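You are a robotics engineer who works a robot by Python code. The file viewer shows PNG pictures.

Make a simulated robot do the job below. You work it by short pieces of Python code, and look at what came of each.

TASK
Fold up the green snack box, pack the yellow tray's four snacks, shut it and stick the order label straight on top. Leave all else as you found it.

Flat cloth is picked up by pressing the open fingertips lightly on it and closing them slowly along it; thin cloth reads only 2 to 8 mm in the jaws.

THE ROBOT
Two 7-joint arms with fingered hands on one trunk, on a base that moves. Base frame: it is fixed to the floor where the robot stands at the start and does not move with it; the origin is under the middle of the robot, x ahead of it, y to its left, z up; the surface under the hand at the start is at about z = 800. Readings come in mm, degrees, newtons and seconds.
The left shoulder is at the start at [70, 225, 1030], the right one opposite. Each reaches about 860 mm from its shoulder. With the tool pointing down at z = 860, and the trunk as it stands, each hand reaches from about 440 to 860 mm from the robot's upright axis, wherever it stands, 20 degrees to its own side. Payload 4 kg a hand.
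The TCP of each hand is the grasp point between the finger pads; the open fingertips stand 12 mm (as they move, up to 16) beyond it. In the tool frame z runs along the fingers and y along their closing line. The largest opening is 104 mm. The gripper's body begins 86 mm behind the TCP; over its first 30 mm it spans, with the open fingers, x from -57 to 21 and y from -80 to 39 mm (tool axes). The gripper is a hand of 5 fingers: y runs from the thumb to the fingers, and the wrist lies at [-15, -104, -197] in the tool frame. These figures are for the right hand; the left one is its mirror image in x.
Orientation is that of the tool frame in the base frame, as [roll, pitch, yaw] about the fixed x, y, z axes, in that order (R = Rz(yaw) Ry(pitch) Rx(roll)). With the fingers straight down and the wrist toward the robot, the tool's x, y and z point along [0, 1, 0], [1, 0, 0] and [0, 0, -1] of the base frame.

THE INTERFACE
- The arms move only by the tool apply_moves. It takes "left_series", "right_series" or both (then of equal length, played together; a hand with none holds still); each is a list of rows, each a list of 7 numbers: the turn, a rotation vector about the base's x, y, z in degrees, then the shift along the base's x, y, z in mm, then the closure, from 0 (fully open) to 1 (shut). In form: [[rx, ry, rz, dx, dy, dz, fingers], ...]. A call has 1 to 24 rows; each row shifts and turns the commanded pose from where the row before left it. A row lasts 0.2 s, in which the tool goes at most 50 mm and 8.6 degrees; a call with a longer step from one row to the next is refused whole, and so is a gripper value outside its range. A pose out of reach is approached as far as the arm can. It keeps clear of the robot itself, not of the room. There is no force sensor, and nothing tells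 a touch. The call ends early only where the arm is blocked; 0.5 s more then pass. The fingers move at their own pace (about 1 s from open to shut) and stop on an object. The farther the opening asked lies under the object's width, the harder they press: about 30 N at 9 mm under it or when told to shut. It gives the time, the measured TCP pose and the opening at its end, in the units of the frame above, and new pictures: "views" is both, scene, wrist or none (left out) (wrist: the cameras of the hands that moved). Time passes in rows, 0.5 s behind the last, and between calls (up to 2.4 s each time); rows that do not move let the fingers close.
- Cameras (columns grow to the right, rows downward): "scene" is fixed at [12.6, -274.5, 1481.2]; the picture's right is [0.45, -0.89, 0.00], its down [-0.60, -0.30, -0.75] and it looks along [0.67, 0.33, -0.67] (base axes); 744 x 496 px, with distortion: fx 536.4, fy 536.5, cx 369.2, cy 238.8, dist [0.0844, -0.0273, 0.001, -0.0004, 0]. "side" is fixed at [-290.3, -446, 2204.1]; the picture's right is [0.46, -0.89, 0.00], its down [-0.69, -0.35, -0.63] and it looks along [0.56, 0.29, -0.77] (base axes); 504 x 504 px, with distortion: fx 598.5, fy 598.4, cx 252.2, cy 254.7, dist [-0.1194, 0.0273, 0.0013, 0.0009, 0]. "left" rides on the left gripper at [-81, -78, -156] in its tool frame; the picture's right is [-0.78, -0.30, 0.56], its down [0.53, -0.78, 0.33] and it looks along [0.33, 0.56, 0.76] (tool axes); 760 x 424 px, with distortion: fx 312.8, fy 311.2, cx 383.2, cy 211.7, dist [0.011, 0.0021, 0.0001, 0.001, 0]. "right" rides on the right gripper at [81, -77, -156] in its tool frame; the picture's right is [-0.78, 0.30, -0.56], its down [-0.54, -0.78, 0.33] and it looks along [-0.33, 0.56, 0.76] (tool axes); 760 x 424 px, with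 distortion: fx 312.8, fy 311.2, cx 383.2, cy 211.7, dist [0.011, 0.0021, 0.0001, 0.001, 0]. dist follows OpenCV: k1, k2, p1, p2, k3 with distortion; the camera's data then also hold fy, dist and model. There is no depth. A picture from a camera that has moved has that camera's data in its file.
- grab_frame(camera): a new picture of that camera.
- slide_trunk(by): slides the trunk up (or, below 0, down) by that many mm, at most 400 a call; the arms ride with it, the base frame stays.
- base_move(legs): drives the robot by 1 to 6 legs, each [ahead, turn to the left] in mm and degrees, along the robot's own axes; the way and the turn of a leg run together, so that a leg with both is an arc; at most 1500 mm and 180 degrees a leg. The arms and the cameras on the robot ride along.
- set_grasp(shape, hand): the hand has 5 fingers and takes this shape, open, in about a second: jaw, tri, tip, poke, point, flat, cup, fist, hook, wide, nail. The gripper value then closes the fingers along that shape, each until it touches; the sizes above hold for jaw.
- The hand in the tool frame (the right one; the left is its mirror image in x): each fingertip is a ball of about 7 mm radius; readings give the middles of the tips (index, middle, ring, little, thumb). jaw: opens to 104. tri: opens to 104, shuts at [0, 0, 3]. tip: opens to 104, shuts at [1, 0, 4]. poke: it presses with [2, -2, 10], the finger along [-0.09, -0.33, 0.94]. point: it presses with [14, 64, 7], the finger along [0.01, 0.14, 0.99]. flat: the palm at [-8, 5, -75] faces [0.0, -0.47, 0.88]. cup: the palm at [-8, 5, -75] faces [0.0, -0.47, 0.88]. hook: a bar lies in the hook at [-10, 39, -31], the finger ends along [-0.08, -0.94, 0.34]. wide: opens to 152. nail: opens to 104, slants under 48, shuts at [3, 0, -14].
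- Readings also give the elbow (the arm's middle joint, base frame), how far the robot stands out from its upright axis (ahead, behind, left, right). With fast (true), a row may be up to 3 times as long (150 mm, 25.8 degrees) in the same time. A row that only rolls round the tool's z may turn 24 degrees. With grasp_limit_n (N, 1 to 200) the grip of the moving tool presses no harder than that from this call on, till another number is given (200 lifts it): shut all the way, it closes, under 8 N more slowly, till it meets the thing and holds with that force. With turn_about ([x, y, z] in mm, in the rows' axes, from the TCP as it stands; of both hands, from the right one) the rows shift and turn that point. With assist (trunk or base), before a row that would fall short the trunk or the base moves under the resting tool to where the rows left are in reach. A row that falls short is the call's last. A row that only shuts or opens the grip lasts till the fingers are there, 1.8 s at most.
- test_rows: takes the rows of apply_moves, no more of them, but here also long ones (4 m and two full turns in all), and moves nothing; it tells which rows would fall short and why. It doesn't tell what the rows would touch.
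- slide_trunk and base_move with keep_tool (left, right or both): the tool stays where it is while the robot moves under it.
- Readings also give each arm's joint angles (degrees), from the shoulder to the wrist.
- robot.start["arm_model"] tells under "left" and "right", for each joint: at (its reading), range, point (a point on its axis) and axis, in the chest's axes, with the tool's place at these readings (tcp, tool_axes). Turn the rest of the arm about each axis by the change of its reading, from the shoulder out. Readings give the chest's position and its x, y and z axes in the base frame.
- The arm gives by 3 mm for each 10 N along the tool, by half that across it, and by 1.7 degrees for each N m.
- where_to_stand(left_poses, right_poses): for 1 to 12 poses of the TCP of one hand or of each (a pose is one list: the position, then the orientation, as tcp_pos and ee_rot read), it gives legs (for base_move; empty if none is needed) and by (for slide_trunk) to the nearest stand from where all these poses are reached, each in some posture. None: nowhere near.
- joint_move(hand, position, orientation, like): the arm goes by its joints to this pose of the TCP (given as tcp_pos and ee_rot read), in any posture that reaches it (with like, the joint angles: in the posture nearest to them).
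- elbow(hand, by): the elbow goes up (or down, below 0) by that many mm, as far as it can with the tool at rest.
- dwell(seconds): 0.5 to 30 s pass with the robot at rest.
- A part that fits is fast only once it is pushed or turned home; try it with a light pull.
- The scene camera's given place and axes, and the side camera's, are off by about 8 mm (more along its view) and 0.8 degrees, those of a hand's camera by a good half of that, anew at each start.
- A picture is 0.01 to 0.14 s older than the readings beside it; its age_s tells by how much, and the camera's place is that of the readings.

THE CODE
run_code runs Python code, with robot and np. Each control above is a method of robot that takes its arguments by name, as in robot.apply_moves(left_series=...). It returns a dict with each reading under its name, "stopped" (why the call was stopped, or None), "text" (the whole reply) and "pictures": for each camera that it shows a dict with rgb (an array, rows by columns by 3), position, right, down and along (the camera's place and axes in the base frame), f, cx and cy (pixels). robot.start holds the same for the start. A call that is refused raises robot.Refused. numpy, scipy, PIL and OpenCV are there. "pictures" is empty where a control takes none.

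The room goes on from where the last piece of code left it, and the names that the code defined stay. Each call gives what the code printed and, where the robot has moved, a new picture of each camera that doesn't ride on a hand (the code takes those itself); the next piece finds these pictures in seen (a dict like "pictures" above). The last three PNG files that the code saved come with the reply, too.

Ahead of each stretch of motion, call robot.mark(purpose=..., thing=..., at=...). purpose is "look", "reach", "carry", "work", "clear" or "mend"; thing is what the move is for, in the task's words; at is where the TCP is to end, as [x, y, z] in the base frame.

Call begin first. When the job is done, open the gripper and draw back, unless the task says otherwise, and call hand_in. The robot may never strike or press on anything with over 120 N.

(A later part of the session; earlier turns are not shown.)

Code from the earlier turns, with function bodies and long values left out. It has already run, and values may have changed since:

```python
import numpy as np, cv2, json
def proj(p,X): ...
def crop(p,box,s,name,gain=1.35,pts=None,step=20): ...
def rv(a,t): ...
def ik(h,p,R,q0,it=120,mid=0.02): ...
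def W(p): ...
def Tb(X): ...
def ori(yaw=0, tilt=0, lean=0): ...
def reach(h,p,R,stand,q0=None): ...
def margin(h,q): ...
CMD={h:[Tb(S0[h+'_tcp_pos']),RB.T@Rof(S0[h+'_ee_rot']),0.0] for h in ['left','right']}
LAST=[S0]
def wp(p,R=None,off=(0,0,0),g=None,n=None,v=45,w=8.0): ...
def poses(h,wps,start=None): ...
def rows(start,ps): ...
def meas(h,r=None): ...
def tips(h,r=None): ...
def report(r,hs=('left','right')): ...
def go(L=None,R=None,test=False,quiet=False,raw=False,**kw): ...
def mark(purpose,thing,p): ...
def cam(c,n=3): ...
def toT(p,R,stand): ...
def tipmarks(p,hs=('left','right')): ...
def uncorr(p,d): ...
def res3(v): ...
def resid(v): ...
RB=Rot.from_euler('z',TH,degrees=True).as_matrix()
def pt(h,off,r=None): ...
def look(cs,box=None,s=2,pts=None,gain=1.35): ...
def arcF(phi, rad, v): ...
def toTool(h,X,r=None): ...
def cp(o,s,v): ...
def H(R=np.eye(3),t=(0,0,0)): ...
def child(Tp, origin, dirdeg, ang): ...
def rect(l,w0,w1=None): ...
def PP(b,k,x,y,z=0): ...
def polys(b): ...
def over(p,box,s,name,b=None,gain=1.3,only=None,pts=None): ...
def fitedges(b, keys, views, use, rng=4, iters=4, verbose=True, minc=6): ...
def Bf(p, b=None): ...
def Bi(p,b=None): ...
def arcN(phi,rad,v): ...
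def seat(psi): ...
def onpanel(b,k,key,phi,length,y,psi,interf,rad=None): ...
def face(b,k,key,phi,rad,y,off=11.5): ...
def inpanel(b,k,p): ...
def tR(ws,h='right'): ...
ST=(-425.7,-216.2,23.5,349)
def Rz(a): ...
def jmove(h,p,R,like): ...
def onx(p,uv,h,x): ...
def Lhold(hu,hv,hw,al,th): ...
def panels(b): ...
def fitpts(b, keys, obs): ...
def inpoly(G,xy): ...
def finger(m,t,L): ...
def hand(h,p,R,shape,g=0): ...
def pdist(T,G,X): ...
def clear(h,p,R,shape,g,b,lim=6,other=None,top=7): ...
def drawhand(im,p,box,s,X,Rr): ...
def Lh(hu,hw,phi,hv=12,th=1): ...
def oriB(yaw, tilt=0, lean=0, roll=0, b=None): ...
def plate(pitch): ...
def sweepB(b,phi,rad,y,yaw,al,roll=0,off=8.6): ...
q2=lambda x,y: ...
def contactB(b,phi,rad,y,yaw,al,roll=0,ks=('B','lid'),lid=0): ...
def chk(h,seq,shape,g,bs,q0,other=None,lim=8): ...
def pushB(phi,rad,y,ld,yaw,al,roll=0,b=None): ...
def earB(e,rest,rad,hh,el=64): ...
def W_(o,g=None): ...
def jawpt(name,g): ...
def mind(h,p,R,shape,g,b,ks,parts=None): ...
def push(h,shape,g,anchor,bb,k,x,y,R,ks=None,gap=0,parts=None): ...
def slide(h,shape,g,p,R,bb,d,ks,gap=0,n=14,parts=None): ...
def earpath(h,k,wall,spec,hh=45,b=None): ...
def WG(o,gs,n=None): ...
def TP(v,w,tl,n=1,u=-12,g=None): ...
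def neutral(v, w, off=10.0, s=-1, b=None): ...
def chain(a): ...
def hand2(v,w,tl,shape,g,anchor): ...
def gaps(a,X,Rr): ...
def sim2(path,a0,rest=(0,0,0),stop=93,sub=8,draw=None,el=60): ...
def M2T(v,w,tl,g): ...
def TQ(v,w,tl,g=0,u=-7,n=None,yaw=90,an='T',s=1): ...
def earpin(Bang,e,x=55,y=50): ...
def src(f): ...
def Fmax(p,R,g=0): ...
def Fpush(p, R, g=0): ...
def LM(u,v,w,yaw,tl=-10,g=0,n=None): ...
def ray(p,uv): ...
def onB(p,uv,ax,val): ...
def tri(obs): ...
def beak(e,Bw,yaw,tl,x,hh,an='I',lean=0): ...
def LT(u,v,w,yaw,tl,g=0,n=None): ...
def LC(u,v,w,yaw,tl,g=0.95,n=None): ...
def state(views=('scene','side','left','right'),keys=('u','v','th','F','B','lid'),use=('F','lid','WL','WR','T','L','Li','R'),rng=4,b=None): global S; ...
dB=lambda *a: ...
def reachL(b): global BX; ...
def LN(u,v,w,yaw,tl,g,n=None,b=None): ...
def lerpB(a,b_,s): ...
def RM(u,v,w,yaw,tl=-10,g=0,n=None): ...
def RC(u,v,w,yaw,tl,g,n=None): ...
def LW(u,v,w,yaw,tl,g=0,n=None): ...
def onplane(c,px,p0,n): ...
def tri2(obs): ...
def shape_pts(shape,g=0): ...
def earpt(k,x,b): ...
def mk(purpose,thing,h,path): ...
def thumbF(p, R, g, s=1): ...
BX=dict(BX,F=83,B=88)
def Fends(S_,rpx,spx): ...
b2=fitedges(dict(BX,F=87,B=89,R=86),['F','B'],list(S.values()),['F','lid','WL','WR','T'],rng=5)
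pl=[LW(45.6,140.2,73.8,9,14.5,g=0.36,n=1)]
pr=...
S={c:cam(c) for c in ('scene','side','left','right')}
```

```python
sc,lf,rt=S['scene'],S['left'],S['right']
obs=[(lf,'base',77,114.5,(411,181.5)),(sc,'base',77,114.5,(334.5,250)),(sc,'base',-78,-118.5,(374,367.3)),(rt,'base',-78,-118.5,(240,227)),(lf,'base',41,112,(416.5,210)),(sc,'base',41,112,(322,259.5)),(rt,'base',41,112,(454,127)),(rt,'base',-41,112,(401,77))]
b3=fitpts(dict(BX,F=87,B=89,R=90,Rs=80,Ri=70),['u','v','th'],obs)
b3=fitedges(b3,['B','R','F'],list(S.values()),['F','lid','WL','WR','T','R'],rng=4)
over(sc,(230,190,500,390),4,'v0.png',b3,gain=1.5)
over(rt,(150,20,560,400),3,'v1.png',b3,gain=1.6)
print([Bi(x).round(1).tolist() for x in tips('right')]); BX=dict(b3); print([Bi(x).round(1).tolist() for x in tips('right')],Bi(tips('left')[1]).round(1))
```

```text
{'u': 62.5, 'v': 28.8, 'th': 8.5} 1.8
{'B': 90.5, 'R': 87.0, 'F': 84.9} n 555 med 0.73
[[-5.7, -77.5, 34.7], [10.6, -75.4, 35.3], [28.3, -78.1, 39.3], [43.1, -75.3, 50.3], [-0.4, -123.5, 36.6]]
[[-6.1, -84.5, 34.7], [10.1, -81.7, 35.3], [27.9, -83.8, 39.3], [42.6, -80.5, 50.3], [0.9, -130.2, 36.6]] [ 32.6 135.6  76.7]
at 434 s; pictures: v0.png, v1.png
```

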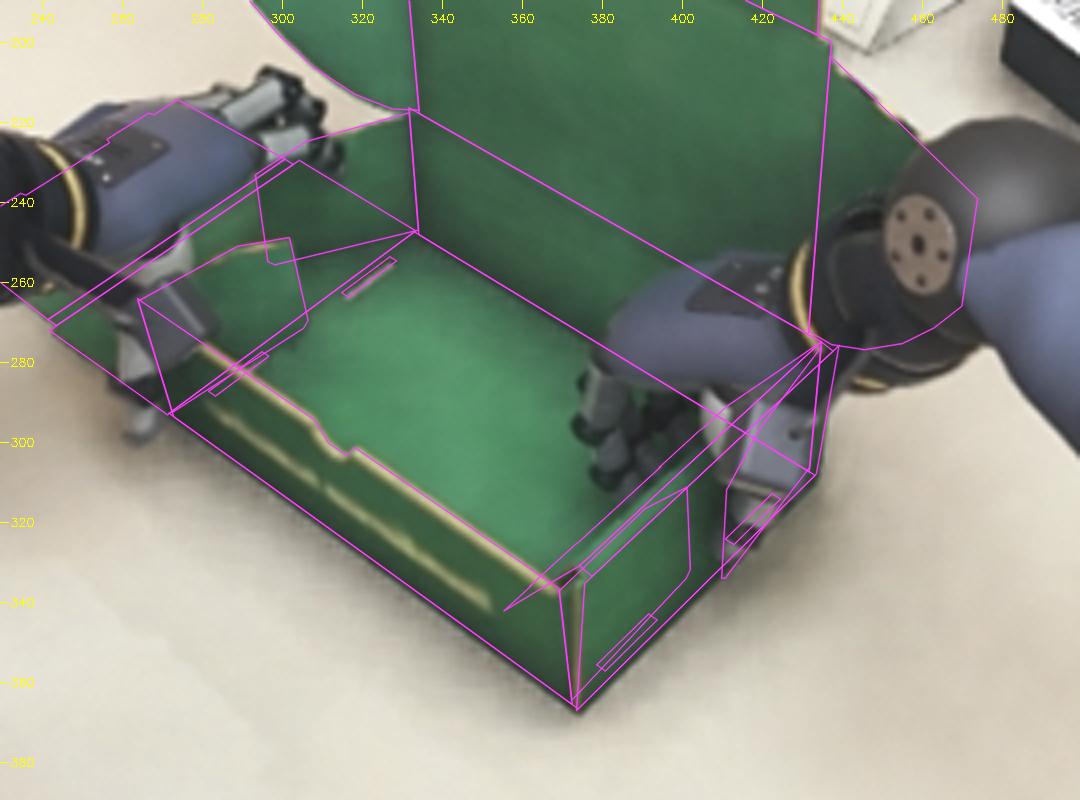

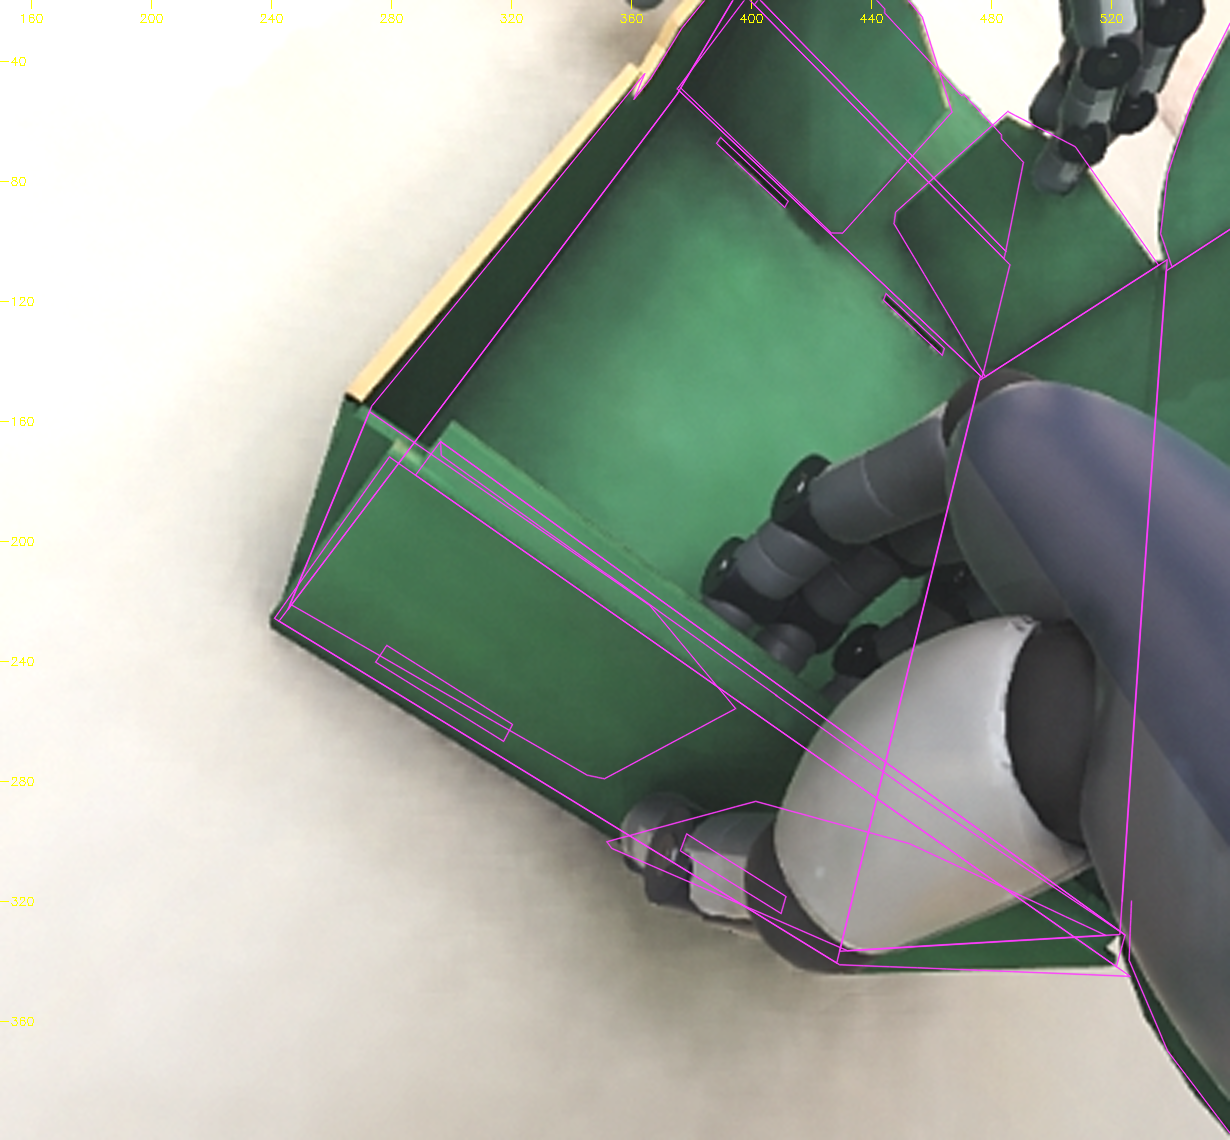

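```python
pr=[RC(0,-109,34,90,0,0.78,n=2),RC(0,-111.5,31,90,0,0.9,n=2),RC(0,-113.5,28.5,90,0,1,n=2),RC(0,-114.5,27,90,0,1,n=2),RC(0,-114.5,27,90,0,1,n=2)]
mk('work','green snack box: press the right inner wall against the ears','right',pr)
r=go(R=pr,grasp_limit_n=20); report(r,['left'])
print('L',Bi(tips('left')[1]).round(1),Bi(tips('left')[4]).round(1),'R',[Bi(x).round(1).tolist() for x in tips('right')])
S={c:cam(c) for c in ('scene','side','left','right')}
over(S['scene'],(230,190,500,390),4,'v0.png',BX,gain=1.5,only=['base','F','R','lid'])
crop(S['left'],(0,0,760,424),2,'v1.png',gain=1.3)
crop(S['right'],(150,60,520,400),3,'v2.png',gain=1.6,step=20)
```

```text
t436.8 right tcp [ 78.6 -85.4  31.1] err [-0.9 -0.9  4.1] rot [ 0.3 -0.1  0.1] w 11.6 q [70, 42, -84, 98, 90, -50, -26] elb [  32. -483.  260.] chest 1148.8
    tips [[71.5, -74.8, 28.6], [87.6, -72.8, 28.1], [79.4, -92.5, 30.4]] tool [[5.5, 11.5, 2.6], [-10.8, 11.0, 3.1], [0.3, -7.2, 0.7]]
t436.8 left tcp [  8.3 129.8  49.3] err [-1.5 -1.4  8.9] rot [ 0.8 -1.9 -0.1] w 123.8 q [46, 46, -67, 122, 11, -74, 69] elb [-372.  297.  184.] chest 1148.8
    tips [[68.3, 144.8, 69.7], [74.0, 165.1, 78.6], [-47.7, 109.6, 32.8]] tool [[-5.9, 64.9, -2.1], [11.3, 79.0, -7.1], [-0.3, -61.7, -1.1]]
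L [ 31.6 133.1  78.6] [-96.9  96.3  32.8] R [[-6.5, -103.8, 28.6], [9.8, -104.2, 28.1], [25.8, -103.4, 31.1], [40.6, -104.0, 43.3], [-1.3, -122.5, 30.4]]
at 437 s; pictures: scene, side, v0.png, v1.png, v2.png
```

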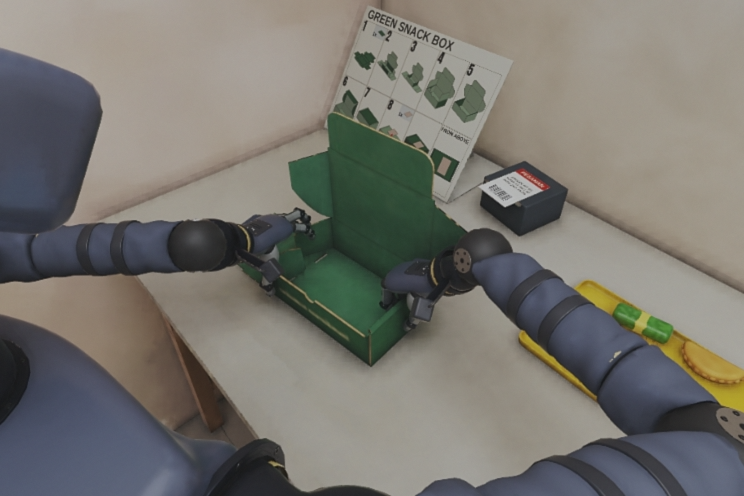

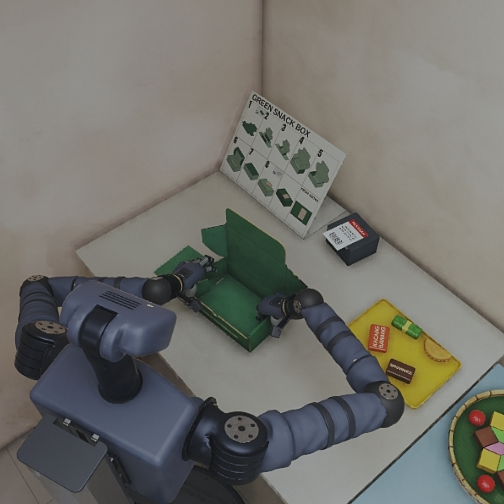

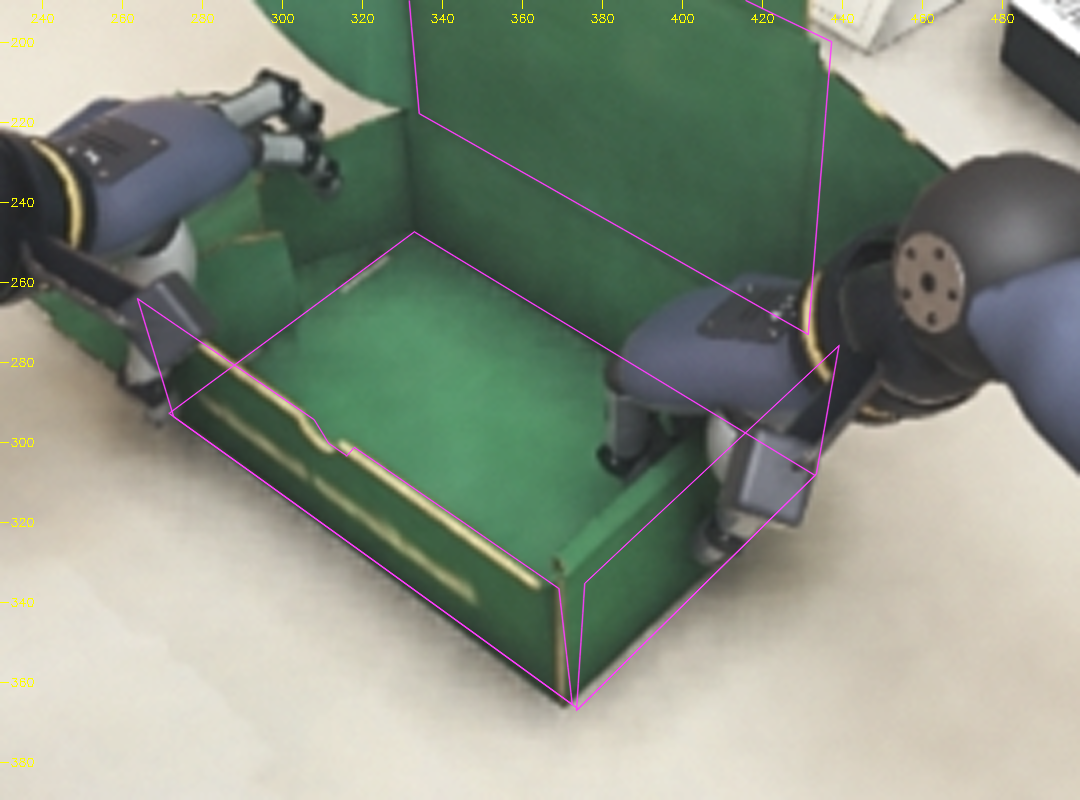

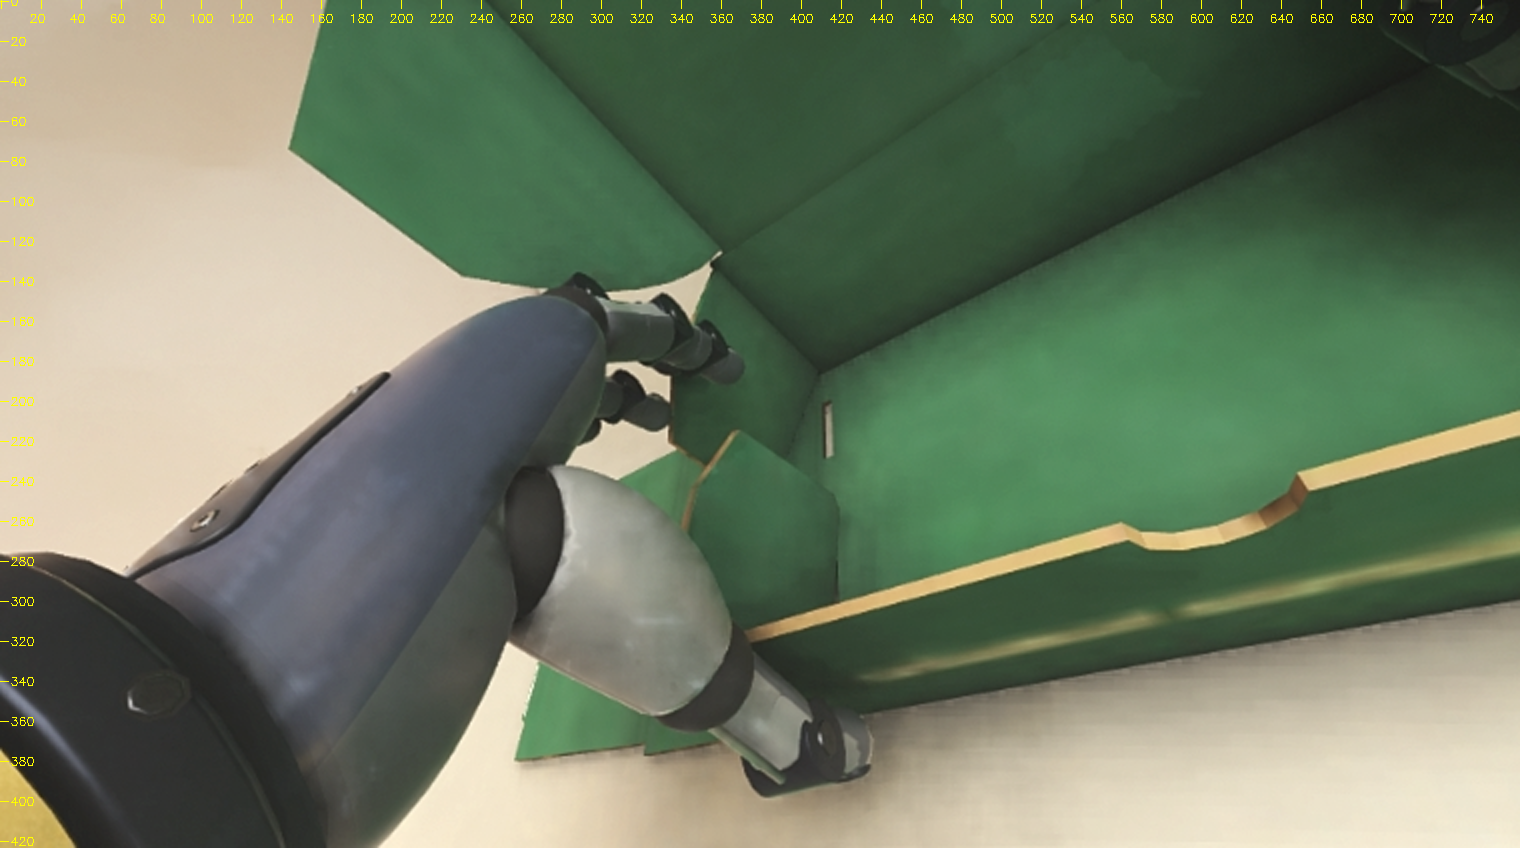

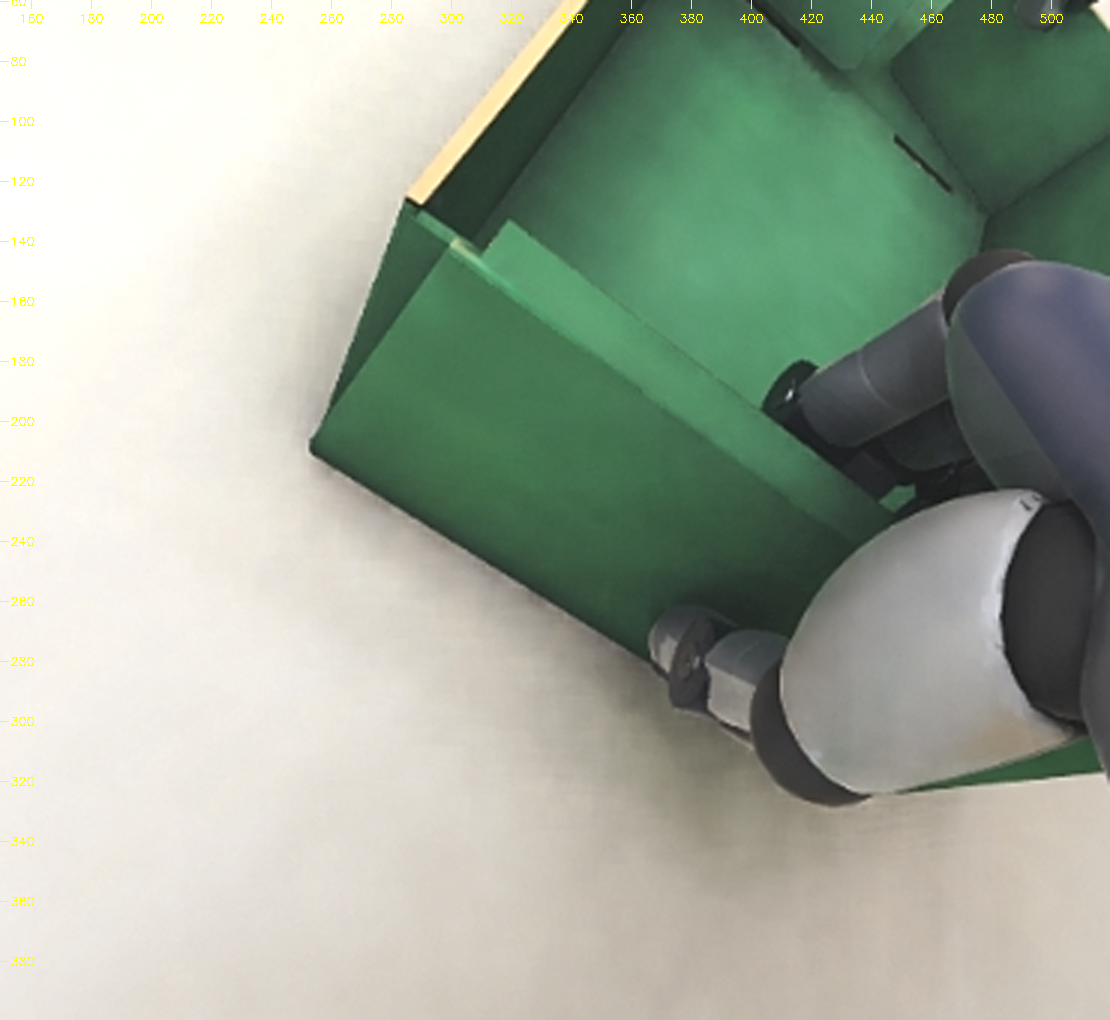

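```python
sc,lf,rt=S['scene'],S['left'],S['right']
obs=[(lf,'base',77,114.5,(409,186)),(sc,'base',-78,-118.5,(371,366)),(rt,'base',-78,-118.5,(253.5,209)),(lf,'base',41,112,(413.5,214)),(sc,'base',41,112,(320.5,257.7)),(rt,'base',41,112,(457,114)),(rt,'base',77,114.5,(479,131))]
b3=fitpts(dict(BX,R=90,Rs=80,Ri=100),['u','v','th'],obs)
b3=fitedges(b3,['B','R','F','BL','FL'],list(S.values()),['F','lid','WL','WR','T','R','BL','FL'],rng=4)
BX=dict(b3)
over(rt,(220,90,480,330),4,'v0.png',b3,gain=1.6)
print('R',[Bi(x).round(1).tolist() for x in tips('right')],'L',[Bi(x).round(1).tolist() for x in tips('left')])
pR,RR=meas('right'); OR=hand('right',pR,RR,'jaw',0.95)
qL=np.array(LAST[0]['left_joint angles'],float)
for (yaw,tl,g,an,u) in [(0,25,0.5,'I',-50),(0,12,0.95,'I',-52),(-15,25,0.5,'I',-52),(-15,12,0.95,'I',-55),(-30,25,0.5,'I',-58),(-45,30,0.5,'M',-55),(-30,12,0.95,'I',-60)]:
    R_=oriB(yaw,tl); p_=Bf((u,-112,90))-R_@(jawpt(an,g)*[-1,1,1])
    q,ep,er,_=reach('left',p_,R_,ST,qL)
    print(yaw,tl,g,an,u,q.round(0),round(ep,1),clear('left',p_,R_,'jaw',g,BX,lim=14,other=OR,top=9))
```

```text
{'u': 61.9, 'v': 33.2, 'th': 8.0} 1.2
{'B': 90.6, 'R': 88.0, 'F': 85.3, 'BL': 69.1, 'FL': 102.4} n 600 med 0.51
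R [[-5.7, -108.3, 28.6], [10.6, -108.6, 28.1], [26.6, -107.6, 31.1], [41.4, -108.1, 43.3], [-0.3, -126.9, 30.4]] L [[22.0, 109.7, 69.7], [30.4, 128.9, 78.6], [15.1, 142.1, 69.7], [3.3, 155.4, 89.3], [-97.8, 91.0, 32.8]]
0 25 0.5 I -50 [ 45.  19. -80. 127. -10. -92.  70.] 0.0 indextip/Rs:-1 indextip/Ri:-1 middletip/OTHER:0 middle/OTHER:0 indextip/R:3 indextip/FR:4 ring/OTHER:9 ringtip/OTHER:9 index/OTHER:10
0 12 0.95 I -52 [ 53.  15. -73. 121.  12. -96.  67.] 0.0 middle/OTHER:-9 middletip/OTHER:-3 indextip/Rs:-1 indextip/Ri:-1 thumbtip/Rs:1 thumbtip/Ri:1 index/OTHER:1 indextip/R:3 ring/OTHER:3
-15 25 0.5 I -52 [ 46.  29. -78. 130.  -0. -73.  62.] 0.0 middletip/OTHER:-2 middle/OTHER:-2 indextip/Rs:-1 indextip/Ri:-1 ring/OTHER:2 ringtip/OTHER:2 indextip/R:3 indextip/FR:4 middletip/Rs:12
-15 12 0.95 I -55 [ 55.  23. -73. 123.  22. -81.  57.] 0.1 middle/OTHER:-10 middletip/OTHER:-3 ring/OTHER:-3 ringtip/OTHER:-3 indextip/Rs:-1 indextip/Ri:-1 indextip/R:3 thumbtip/F:4 indextip/FR:4
-30 25 0.5 I -58 [ 50.  38. -77. 128.  13. -53.  52.] 0.0 indextip/Rs:-1 indextip/Ri:-1 ring/OTHER:-1 ringtip/OTHER:-1 middletip/OTHER:1 middle/OTHER:1 indextip/R:3 indextip/FR:4 littletip/OTHER:8
-45 30 0.5 M -55 [ 56.  43. -83. 123.  23. -29.  41.] 0.0 middletip/Rs:-1 middletip/Ri:-1 littletip/OTHER:-1 indextip/R:1 indextip/Rs:1 ring/OTHER:2 ringtip/OTHER:2 middletip/R:3 middletip/FR:4
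-30 12 0.95 I -60 [ 59.  29. -74. 122.  34. -66.  44.] 0.1 middle/OTHER:-9 ring/OTHER:-7 ringtip/OTHER:-6 indextip/Rs:-1 indextip/Ri:-1 middletip/OTHER:0 littletip/OTHER:2 indextip/R:3 thumbtip/F:4
at 437 s; pictures: v0.png
```

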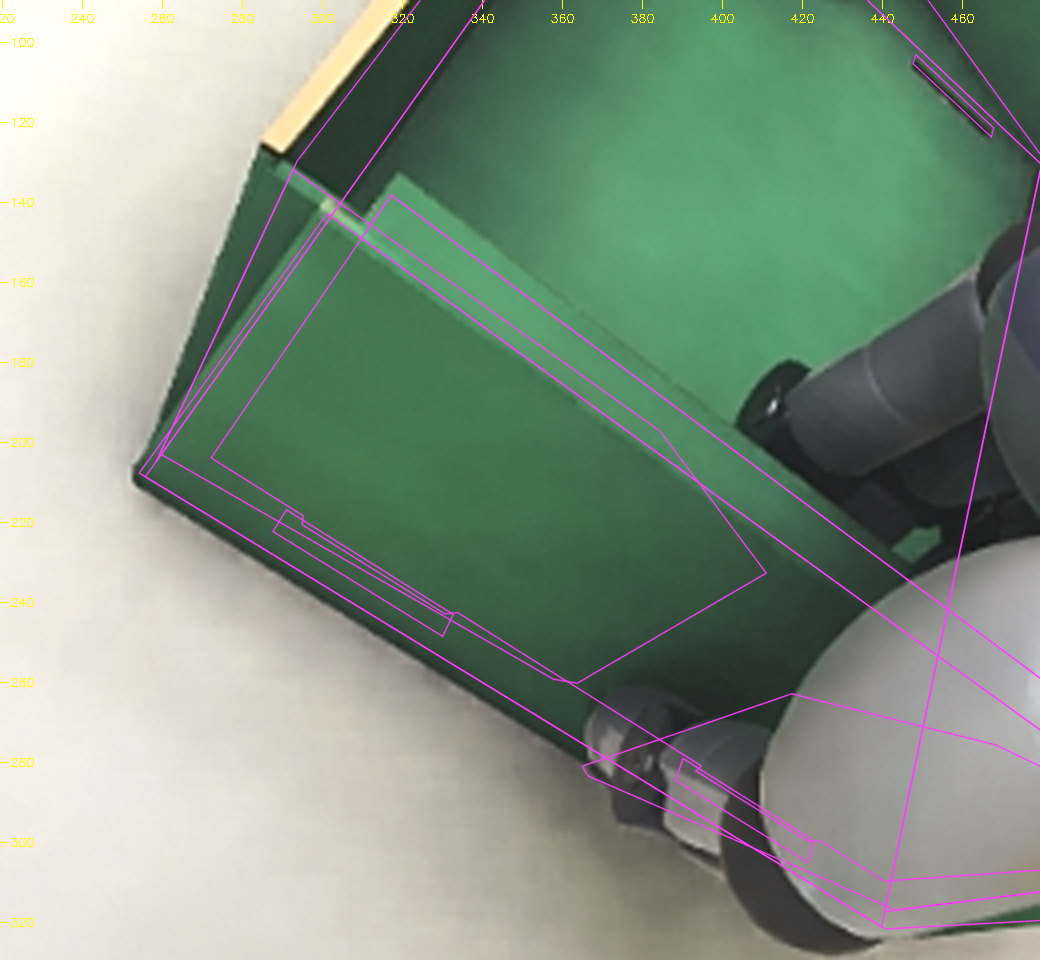

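```python
S0={k:v for k,v in S.items()}
def gw(gj): return 0.316+0.684*gj
def LI(u,v,w,yaw,tl,gj,n=None,wide=True): return wp(Bf((u,v,w)),oriB(yaw,tl),off=jawpt('I',gj)*[-1,1,1],g=gw(gj) if wide else gj,n=n,v=48,w=8.4)
c0=Bi(CMD['left'][0]); print(c0.round(1))
path=[LC(c0[0],c0[1],c0[2]+7,11.6,14.5,g=0.12,n=1),LC(c0[0]-2,c0[1],c0[2]+28,11.6,14.5,g=0.12,n=1),LC(-48,98,92,10,15,g=0.15,n=1),LC(-66,20,102,6,20,g=0.4,n=2),LI(-56,-100,108,0,25,0.5,n=3),LI(-54,-114,99,0,25,0.5,n=1)]
q=qL
for (p,R,g) in poses('left',path):
    q,ep,er,_=reach('left',p,R,ST,q)
    print(Bi(p).round(0),q.round(0),round(ep,1),clear('left',p,R,'wide',g,BX,lim=8,other=OR))
go(L=path,test=True)
```

```text
[-37.9 104.3  40.4]
[-38. 104.  47.] [ 47.  46. -67. 121.  14. -74.  68.] 0.0 middletip/BL:-5 thenar/F:-2 thumb/F:1 ringtip/BL:4
[-40. 104.  68.] [ 49.  46. -66. 123.  16. -76.  67.] 0.0 
[-48.  98.  92.] [ 51.  47. -65. 126.  19. -78.  66.] 0.0 
[-57.  59.  97.] [ 50.  43. -67. 130.  14. -82.  68.] 0.0 
[-66.  20. 102.] [ 50.  38. -70. 132.   8. -87.  69.] 0.0 
[-73. -18. 100.] [ 49.  32. -73. 132.   3. -90.  70.] 0.0 
[-80. -56.  99.] [ 49.  27. -76. 132.  -2. -92.  70.] 0.0 
[-87. -94.  97.] [ 48.  21. -80. 131.  -7. -95.  71.] 0.0 
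[ -85. -108.   88.] [ 47.  18. -81. 128.  -9. -95.  71.] 0.0 middle/OTHER:4 middletip/OTHER:4 indextip/Rs:8 indextip/Ri:8
9 rows; every row is in reach
left fingertips at the last pose, as now bent (base frame): [[486.0, -69.0, 919.0], [501.0, -55.0, 929.0], [495.0, -37.0, 920.0], [488.0, -19.0, 937.0], [382.0, -34.0, 865.0]]
at 437 s; pictures: scene, side
```

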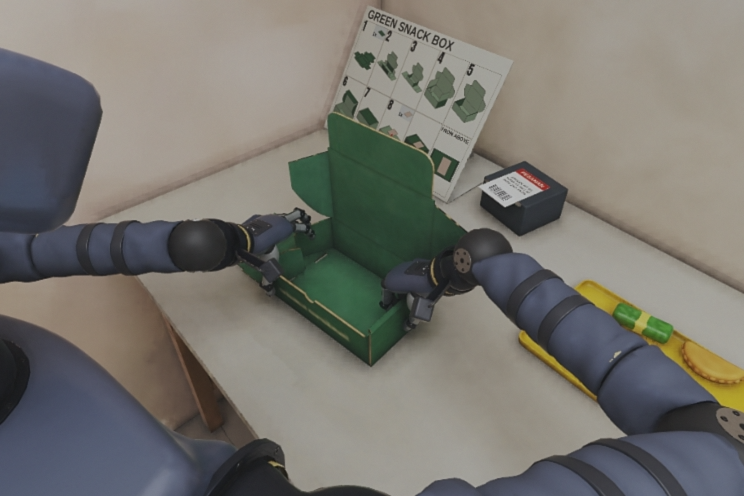

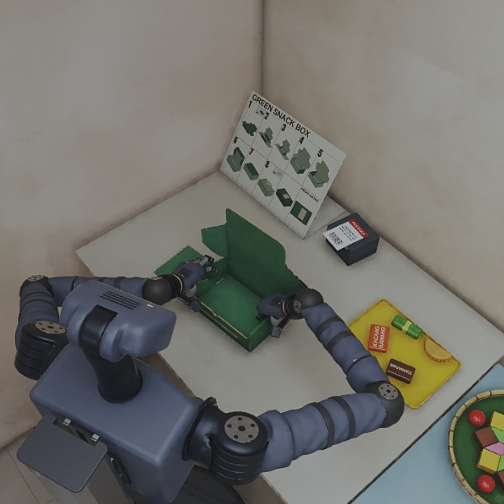

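```python
def virt(c,h,p,R):
    # the camera c of hand h, moved to the TCP pose (p,R)
    p0,R0=meas(h); q=dict(c); M=RB@R@R0.T@RB.T
    q['position']=W(p)+M@(np.array(c['position'])-W(p0))
    for k in ('right','down','along'): q[k]=M@np.array(c[k])
    return q
ps=poses('left',path)
for (p,R,g) in ps:
    c=virt(S['left'],'left',p,R); o=Bi(Tb(c['position']))
    out=[]
    for u in (-41,-28,41,54):
        t=np.array([u,-112,4.]); s=(-84-u)/(o[0]-u); out.append((proj(c,W(Bf(t))).round(0).ravel().tolist(),round(float(4+s*(o[2]-4)))))
    print(Bi(p).round(0),o.round(0),out)
```

```text
Traceback (most recent call last):
  File "code211", line 13, in <module>
    t=np.array([u,-112,4.]); s=(-84-u)/(o[0]-u); out.append((proj(c,W(Bf(t))).round(0).ravel().tolist(),round(float(4+s*(o[2]-4)))))
                                                             ~~~~^^^^^^^^^^^^
  File "code2", line 9, in proj
    c=(X-p['position'])@RR(p).T
                        ~~^^^
TypeError: 'numpy.ndarray' object is not callable
at 437 s; pictures: none, as the robot has not moved
```

```python
import linecache,re
src=''.join(linecache.getlines('code2')); m=re.search(r'^def RR\(.*?(?=^\S)',src,re.S|re.M); print(m.group(0) if m else src[:800])
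if m: exec(m.group(0))
import types,dis
used=set()
for k,f in list(globals().items()):
    if isinstance(f,types.FunctionType) and f.__globals__ is globals():
        st=[f.__code__]
        while st:
            c=st.pop(); st+=[x for x in c.co_consts if isinstance(x,types.CodeType)]
            used|={i.argval for i in dis.get_instructions(c) if i.opname=='LOAD_GLOBAL'}
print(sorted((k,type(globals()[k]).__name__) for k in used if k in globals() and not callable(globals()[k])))
for (p,R,g) in ps:
    c=virt(S['left'],'left',p,R); o=Bi(Tb(c['position']))
    out=[]
    for u in (-41,-28,41,54):
        t=np.array([u,-112,4.]); s=(-84-u)/(o[0]-u); out.append((proj(c,W(Bf(t))).round(0).ravel().tolist(),round(float(4+s*(o[2]-4)))))
    print(Bi(p).round(0),o.round(0),out)
```

```text
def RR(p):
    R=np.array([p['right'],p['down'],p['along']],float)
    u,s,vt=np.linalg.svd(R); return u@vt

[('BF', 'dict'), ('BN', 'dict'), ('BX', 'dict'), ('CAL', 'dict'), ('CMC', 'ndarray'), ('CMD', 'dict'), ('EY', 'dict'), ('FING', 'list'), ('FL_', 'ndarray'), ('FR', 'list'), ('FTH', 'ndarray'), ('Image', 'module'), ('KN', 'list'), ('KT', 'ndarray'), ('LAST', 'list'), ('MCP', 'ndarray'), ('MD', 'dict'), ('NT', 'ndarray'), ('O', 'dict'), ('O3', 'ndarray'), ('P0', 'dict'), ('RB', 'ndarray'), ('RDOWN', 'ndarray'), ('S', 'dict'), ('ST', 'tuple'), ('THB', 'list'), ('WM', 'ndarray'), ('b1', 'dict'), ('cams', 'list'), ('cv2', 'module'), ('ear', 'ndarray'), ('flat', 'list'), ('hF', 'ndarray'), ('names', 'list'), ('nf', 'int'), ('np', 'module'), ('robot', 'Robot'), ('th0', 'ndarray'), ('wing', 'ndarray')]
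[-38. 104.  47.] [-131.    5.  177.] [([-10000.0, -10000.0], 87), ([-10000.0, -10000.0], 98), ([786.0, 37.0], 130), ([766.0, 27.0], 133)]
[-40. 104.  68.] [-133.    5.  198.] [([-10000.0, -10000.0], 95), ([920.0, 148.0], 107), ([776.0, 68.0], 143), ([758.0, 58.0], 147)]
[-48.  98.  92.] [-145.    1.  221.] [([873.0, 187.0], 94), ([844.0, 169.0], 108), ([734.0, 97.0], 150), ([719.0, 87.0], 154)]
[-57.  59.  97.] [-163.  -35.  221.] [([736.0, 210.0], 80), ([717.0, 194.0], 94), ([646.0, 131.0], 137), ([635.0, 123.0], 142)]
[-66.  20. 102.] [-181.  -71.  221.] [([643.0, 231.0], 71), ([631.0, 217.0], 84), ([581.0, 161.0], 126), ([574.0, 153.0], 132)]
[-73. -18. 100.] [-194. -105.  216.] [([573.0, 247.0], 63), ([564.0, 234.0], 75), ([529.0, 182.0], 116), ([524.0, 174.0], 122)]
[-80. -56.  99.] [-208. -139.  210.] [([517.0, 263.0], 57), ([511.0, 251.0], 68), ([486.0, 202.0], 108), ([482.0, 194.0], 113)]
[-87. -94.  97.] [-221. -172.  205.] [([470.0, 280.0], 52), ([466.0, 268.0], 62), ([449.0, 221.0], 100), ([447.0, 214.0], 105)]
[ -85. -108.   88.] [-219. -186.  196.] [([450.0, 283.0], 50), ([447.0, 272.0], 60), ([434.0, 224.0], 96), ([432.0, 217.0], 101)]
at 437 s; pictures: none, as the robot has not moved
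```

```python
robot.mark(purpose='reach',thing='green snack box: top of the right wall',at=[float(x) for x in W(ps[-1][0]).round(0)])
r=go(L=ps[:4],raw=True); report(r,['right'])
S={c:cam(c) for c in ('scene','side','left','right')}
crop(S['left'],(560,60,760,280),5,'v0.png',gain=2.2)
crop(S['left'],(0,0,760,424),2,'v1.png',gain=1.3)
crop(S['right'],(220,90,480,330),4,'v2.png',gain=1.6,step=20)
```

```text
t439.2 left tcp [-4.4 83.5 97.4] err [-1.6 -0.2  0.4] rot [-0.1  0.2  0. ] w 111.5 q [50, 42, -66, 130, 13, -83, 68] elb [-347.  291.  192.] chest 1149.4
    tips [[54.5, 94.5, 115.1], [49.5, 110.5, 114.6], [-62.3, 67.0, 77.9]] tool [[-5.7, 62.2, 0.8], [11.0, 61.7, 1.2], [0.3, -63.3, 0.7]]
t439.2 right tcp [ 78.7 -84.9  30.7] err [-0.7 -0.4  3.7] rot [0.1 0.  0.2] w 12.4 q [70, 42, -84, 98, 90, -50, -26] elb [  34. -482.  263.] chest 1149.4
    tips [[71.4, -74.1, 27.3], [87.4, -72.6, 28.0], [79.5, -92.0, 30.0]] tool [[5.6, 11.8, 3.4], [-10.4, 10.8, 2.7], [0.3, -7.2, 0.7]]
at 439 s; pictures: scene, side, v0.png, v1.png, v2.png
```

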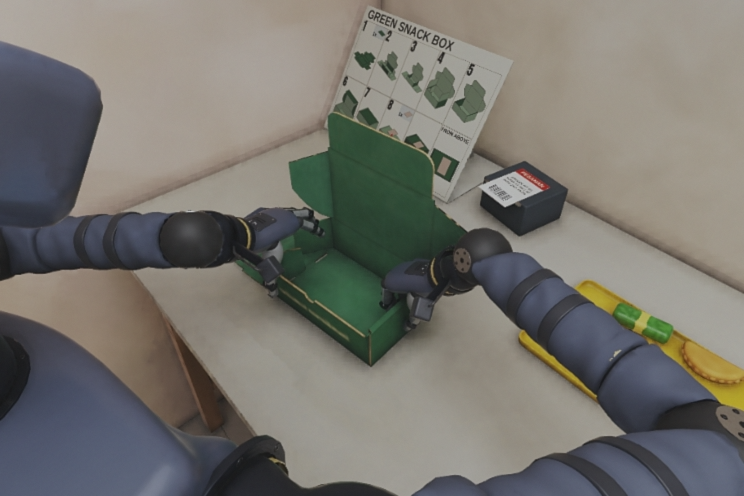

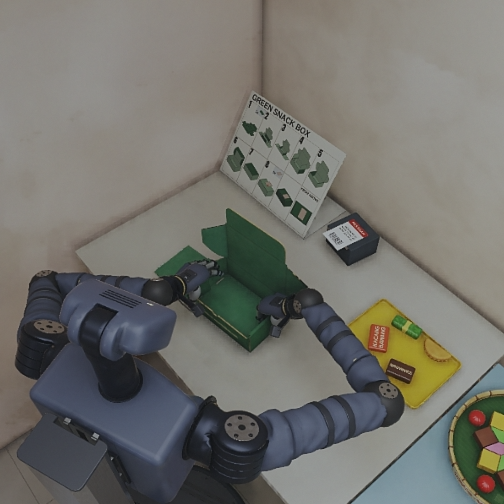

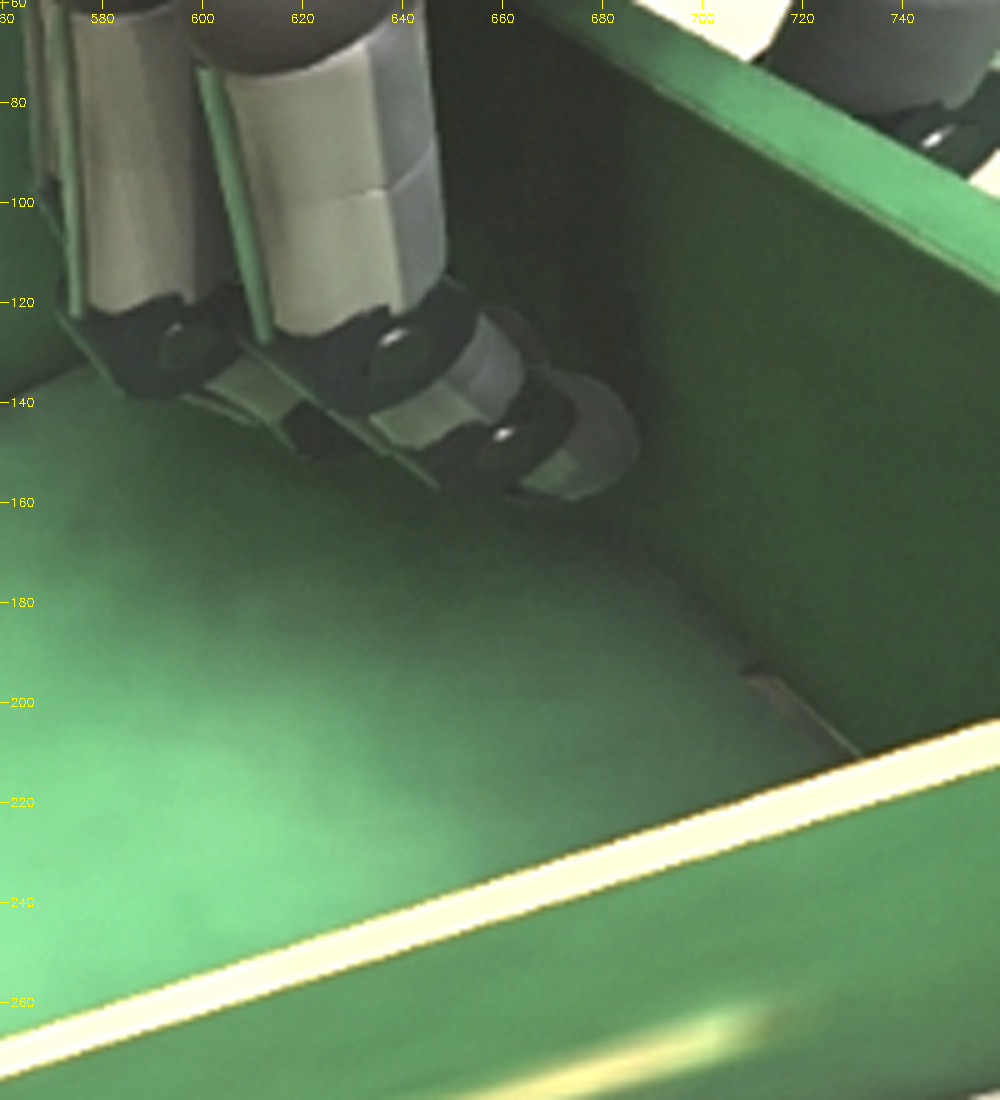

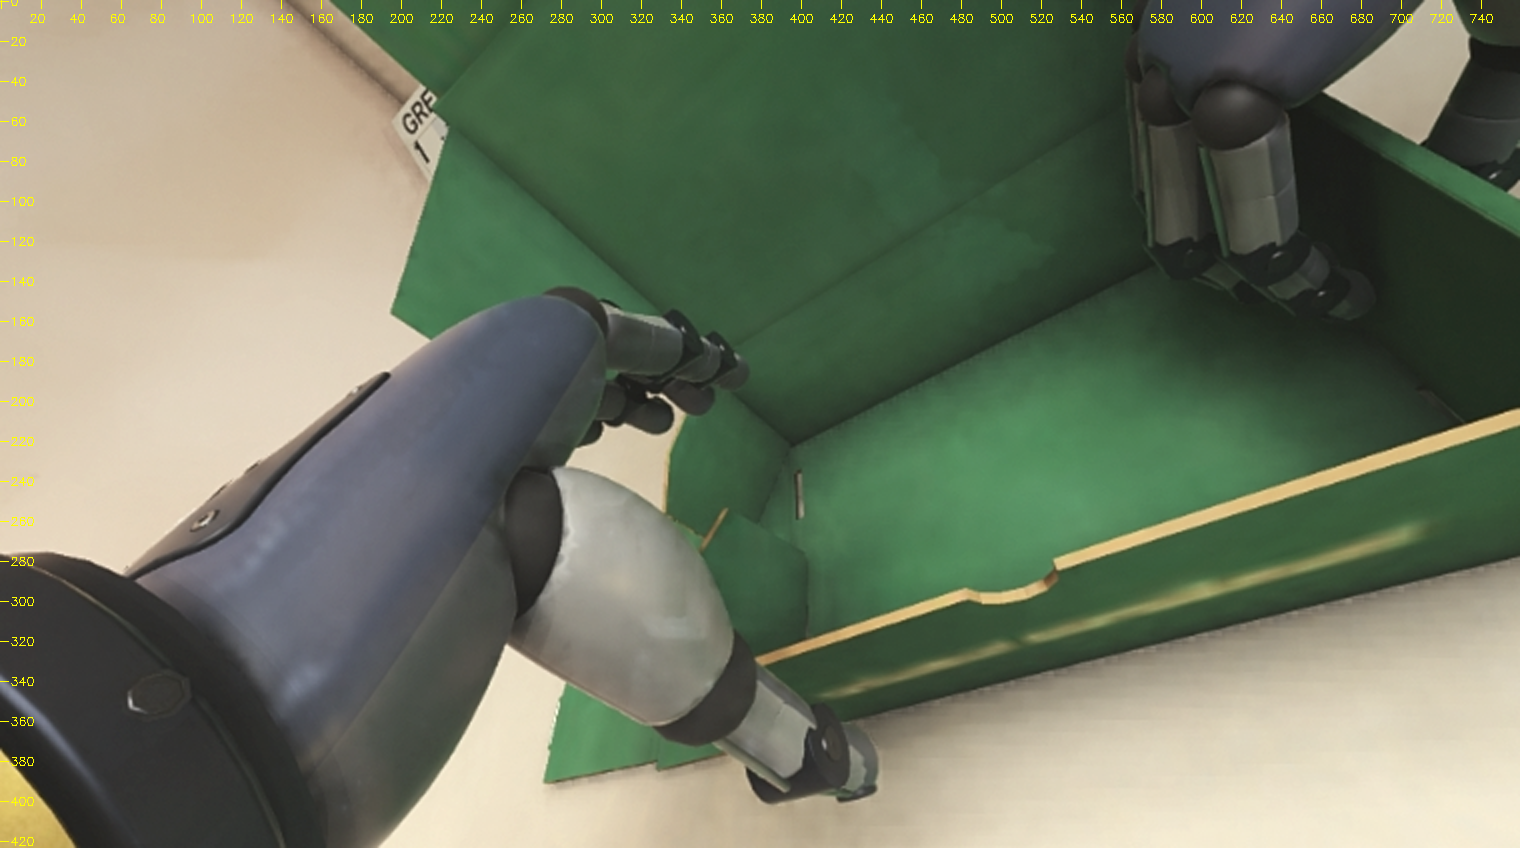

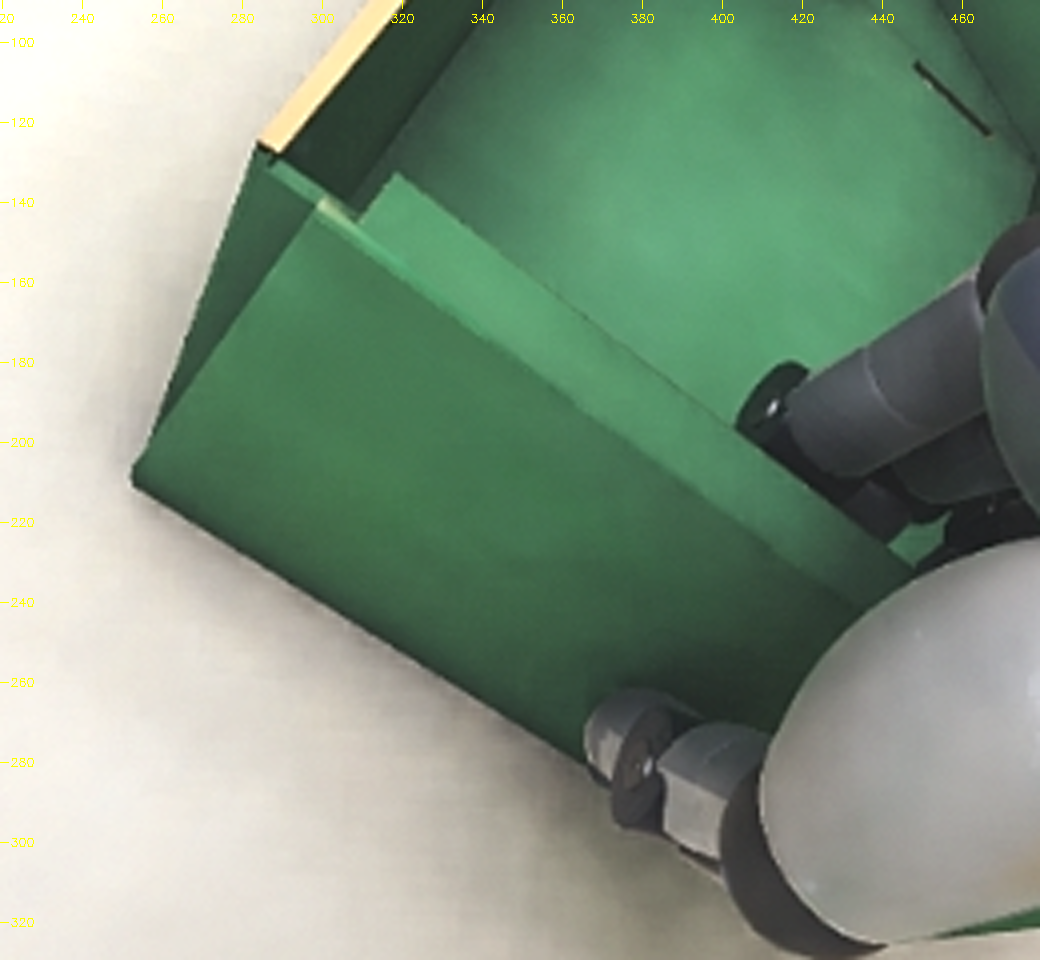

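```python
S1={k:v for k,v in S.items()}
r=go(L=ps[4:],raw=True); report(r,['right'])
S={c:cam(c) for c in ('scene','side','left','right')}
Xt=tips('left'); print([Bi(x).round(1).tolist() for x in Xt])
below=[Xt[0]-[0,0,Xt[0][2]-w_] for w_ in (Xt[0][2],83.5)]
over(S['left'],(280,120,560,330),4,'v0.png',BX,gain=1.4,only=['Rs','F'],pts=below)
over(S['right'],(200,20,480,260),4,'v1.png',BX,gain=1.6,only=['Rs'],pts=below)
```

```text
t440.7 left tcp [ -7.5 -85.8  91.1] err [ 0.  -0.1  2.9] rot [-0.1 -0.   0.3] w 52.0 q [48, 18, -81, 129, -9, -96, 71] elb [-264.  191.  135.] chest 1149.0
    tips [[24.6, -87.3, 101.4], [22.8, -71.1, 100.6], [-36.4, -89.5, 73.7]] tool [[-6.2, 32.9, 4.0], [10.1, 33.1, 4.9], [0.5, -33.8, 3.4]]
t440.7 right tcp [ 78.4 -82.5  30.4] err [-1.1  1.9  3.4] rot [0.1 0.  0.2] w 12.2 q [70, 42, -84, 98, 89, -50, -26] elb [  34. -482.  263.] chest 1149.0
    tips [[71.0, -71.7, 27.0], [87.0, -70.3, 27.7], [79.0, -90.4, 29.3]] tool [[5.6, 11.8, 3.4], [-10.4, 10.8, 2.7], [0.6, -7.9, 1.1]]
[[-53.8, -114.1, 101.4], [-53.4, -97.8, 100.6], [-55.8, -81.8, 104.9], [-58.6, -65.4, 116.8], [-114.6, -107.8, 73.7]]
at 441 s; pictures: scene, side, v0.png, v1.png
```

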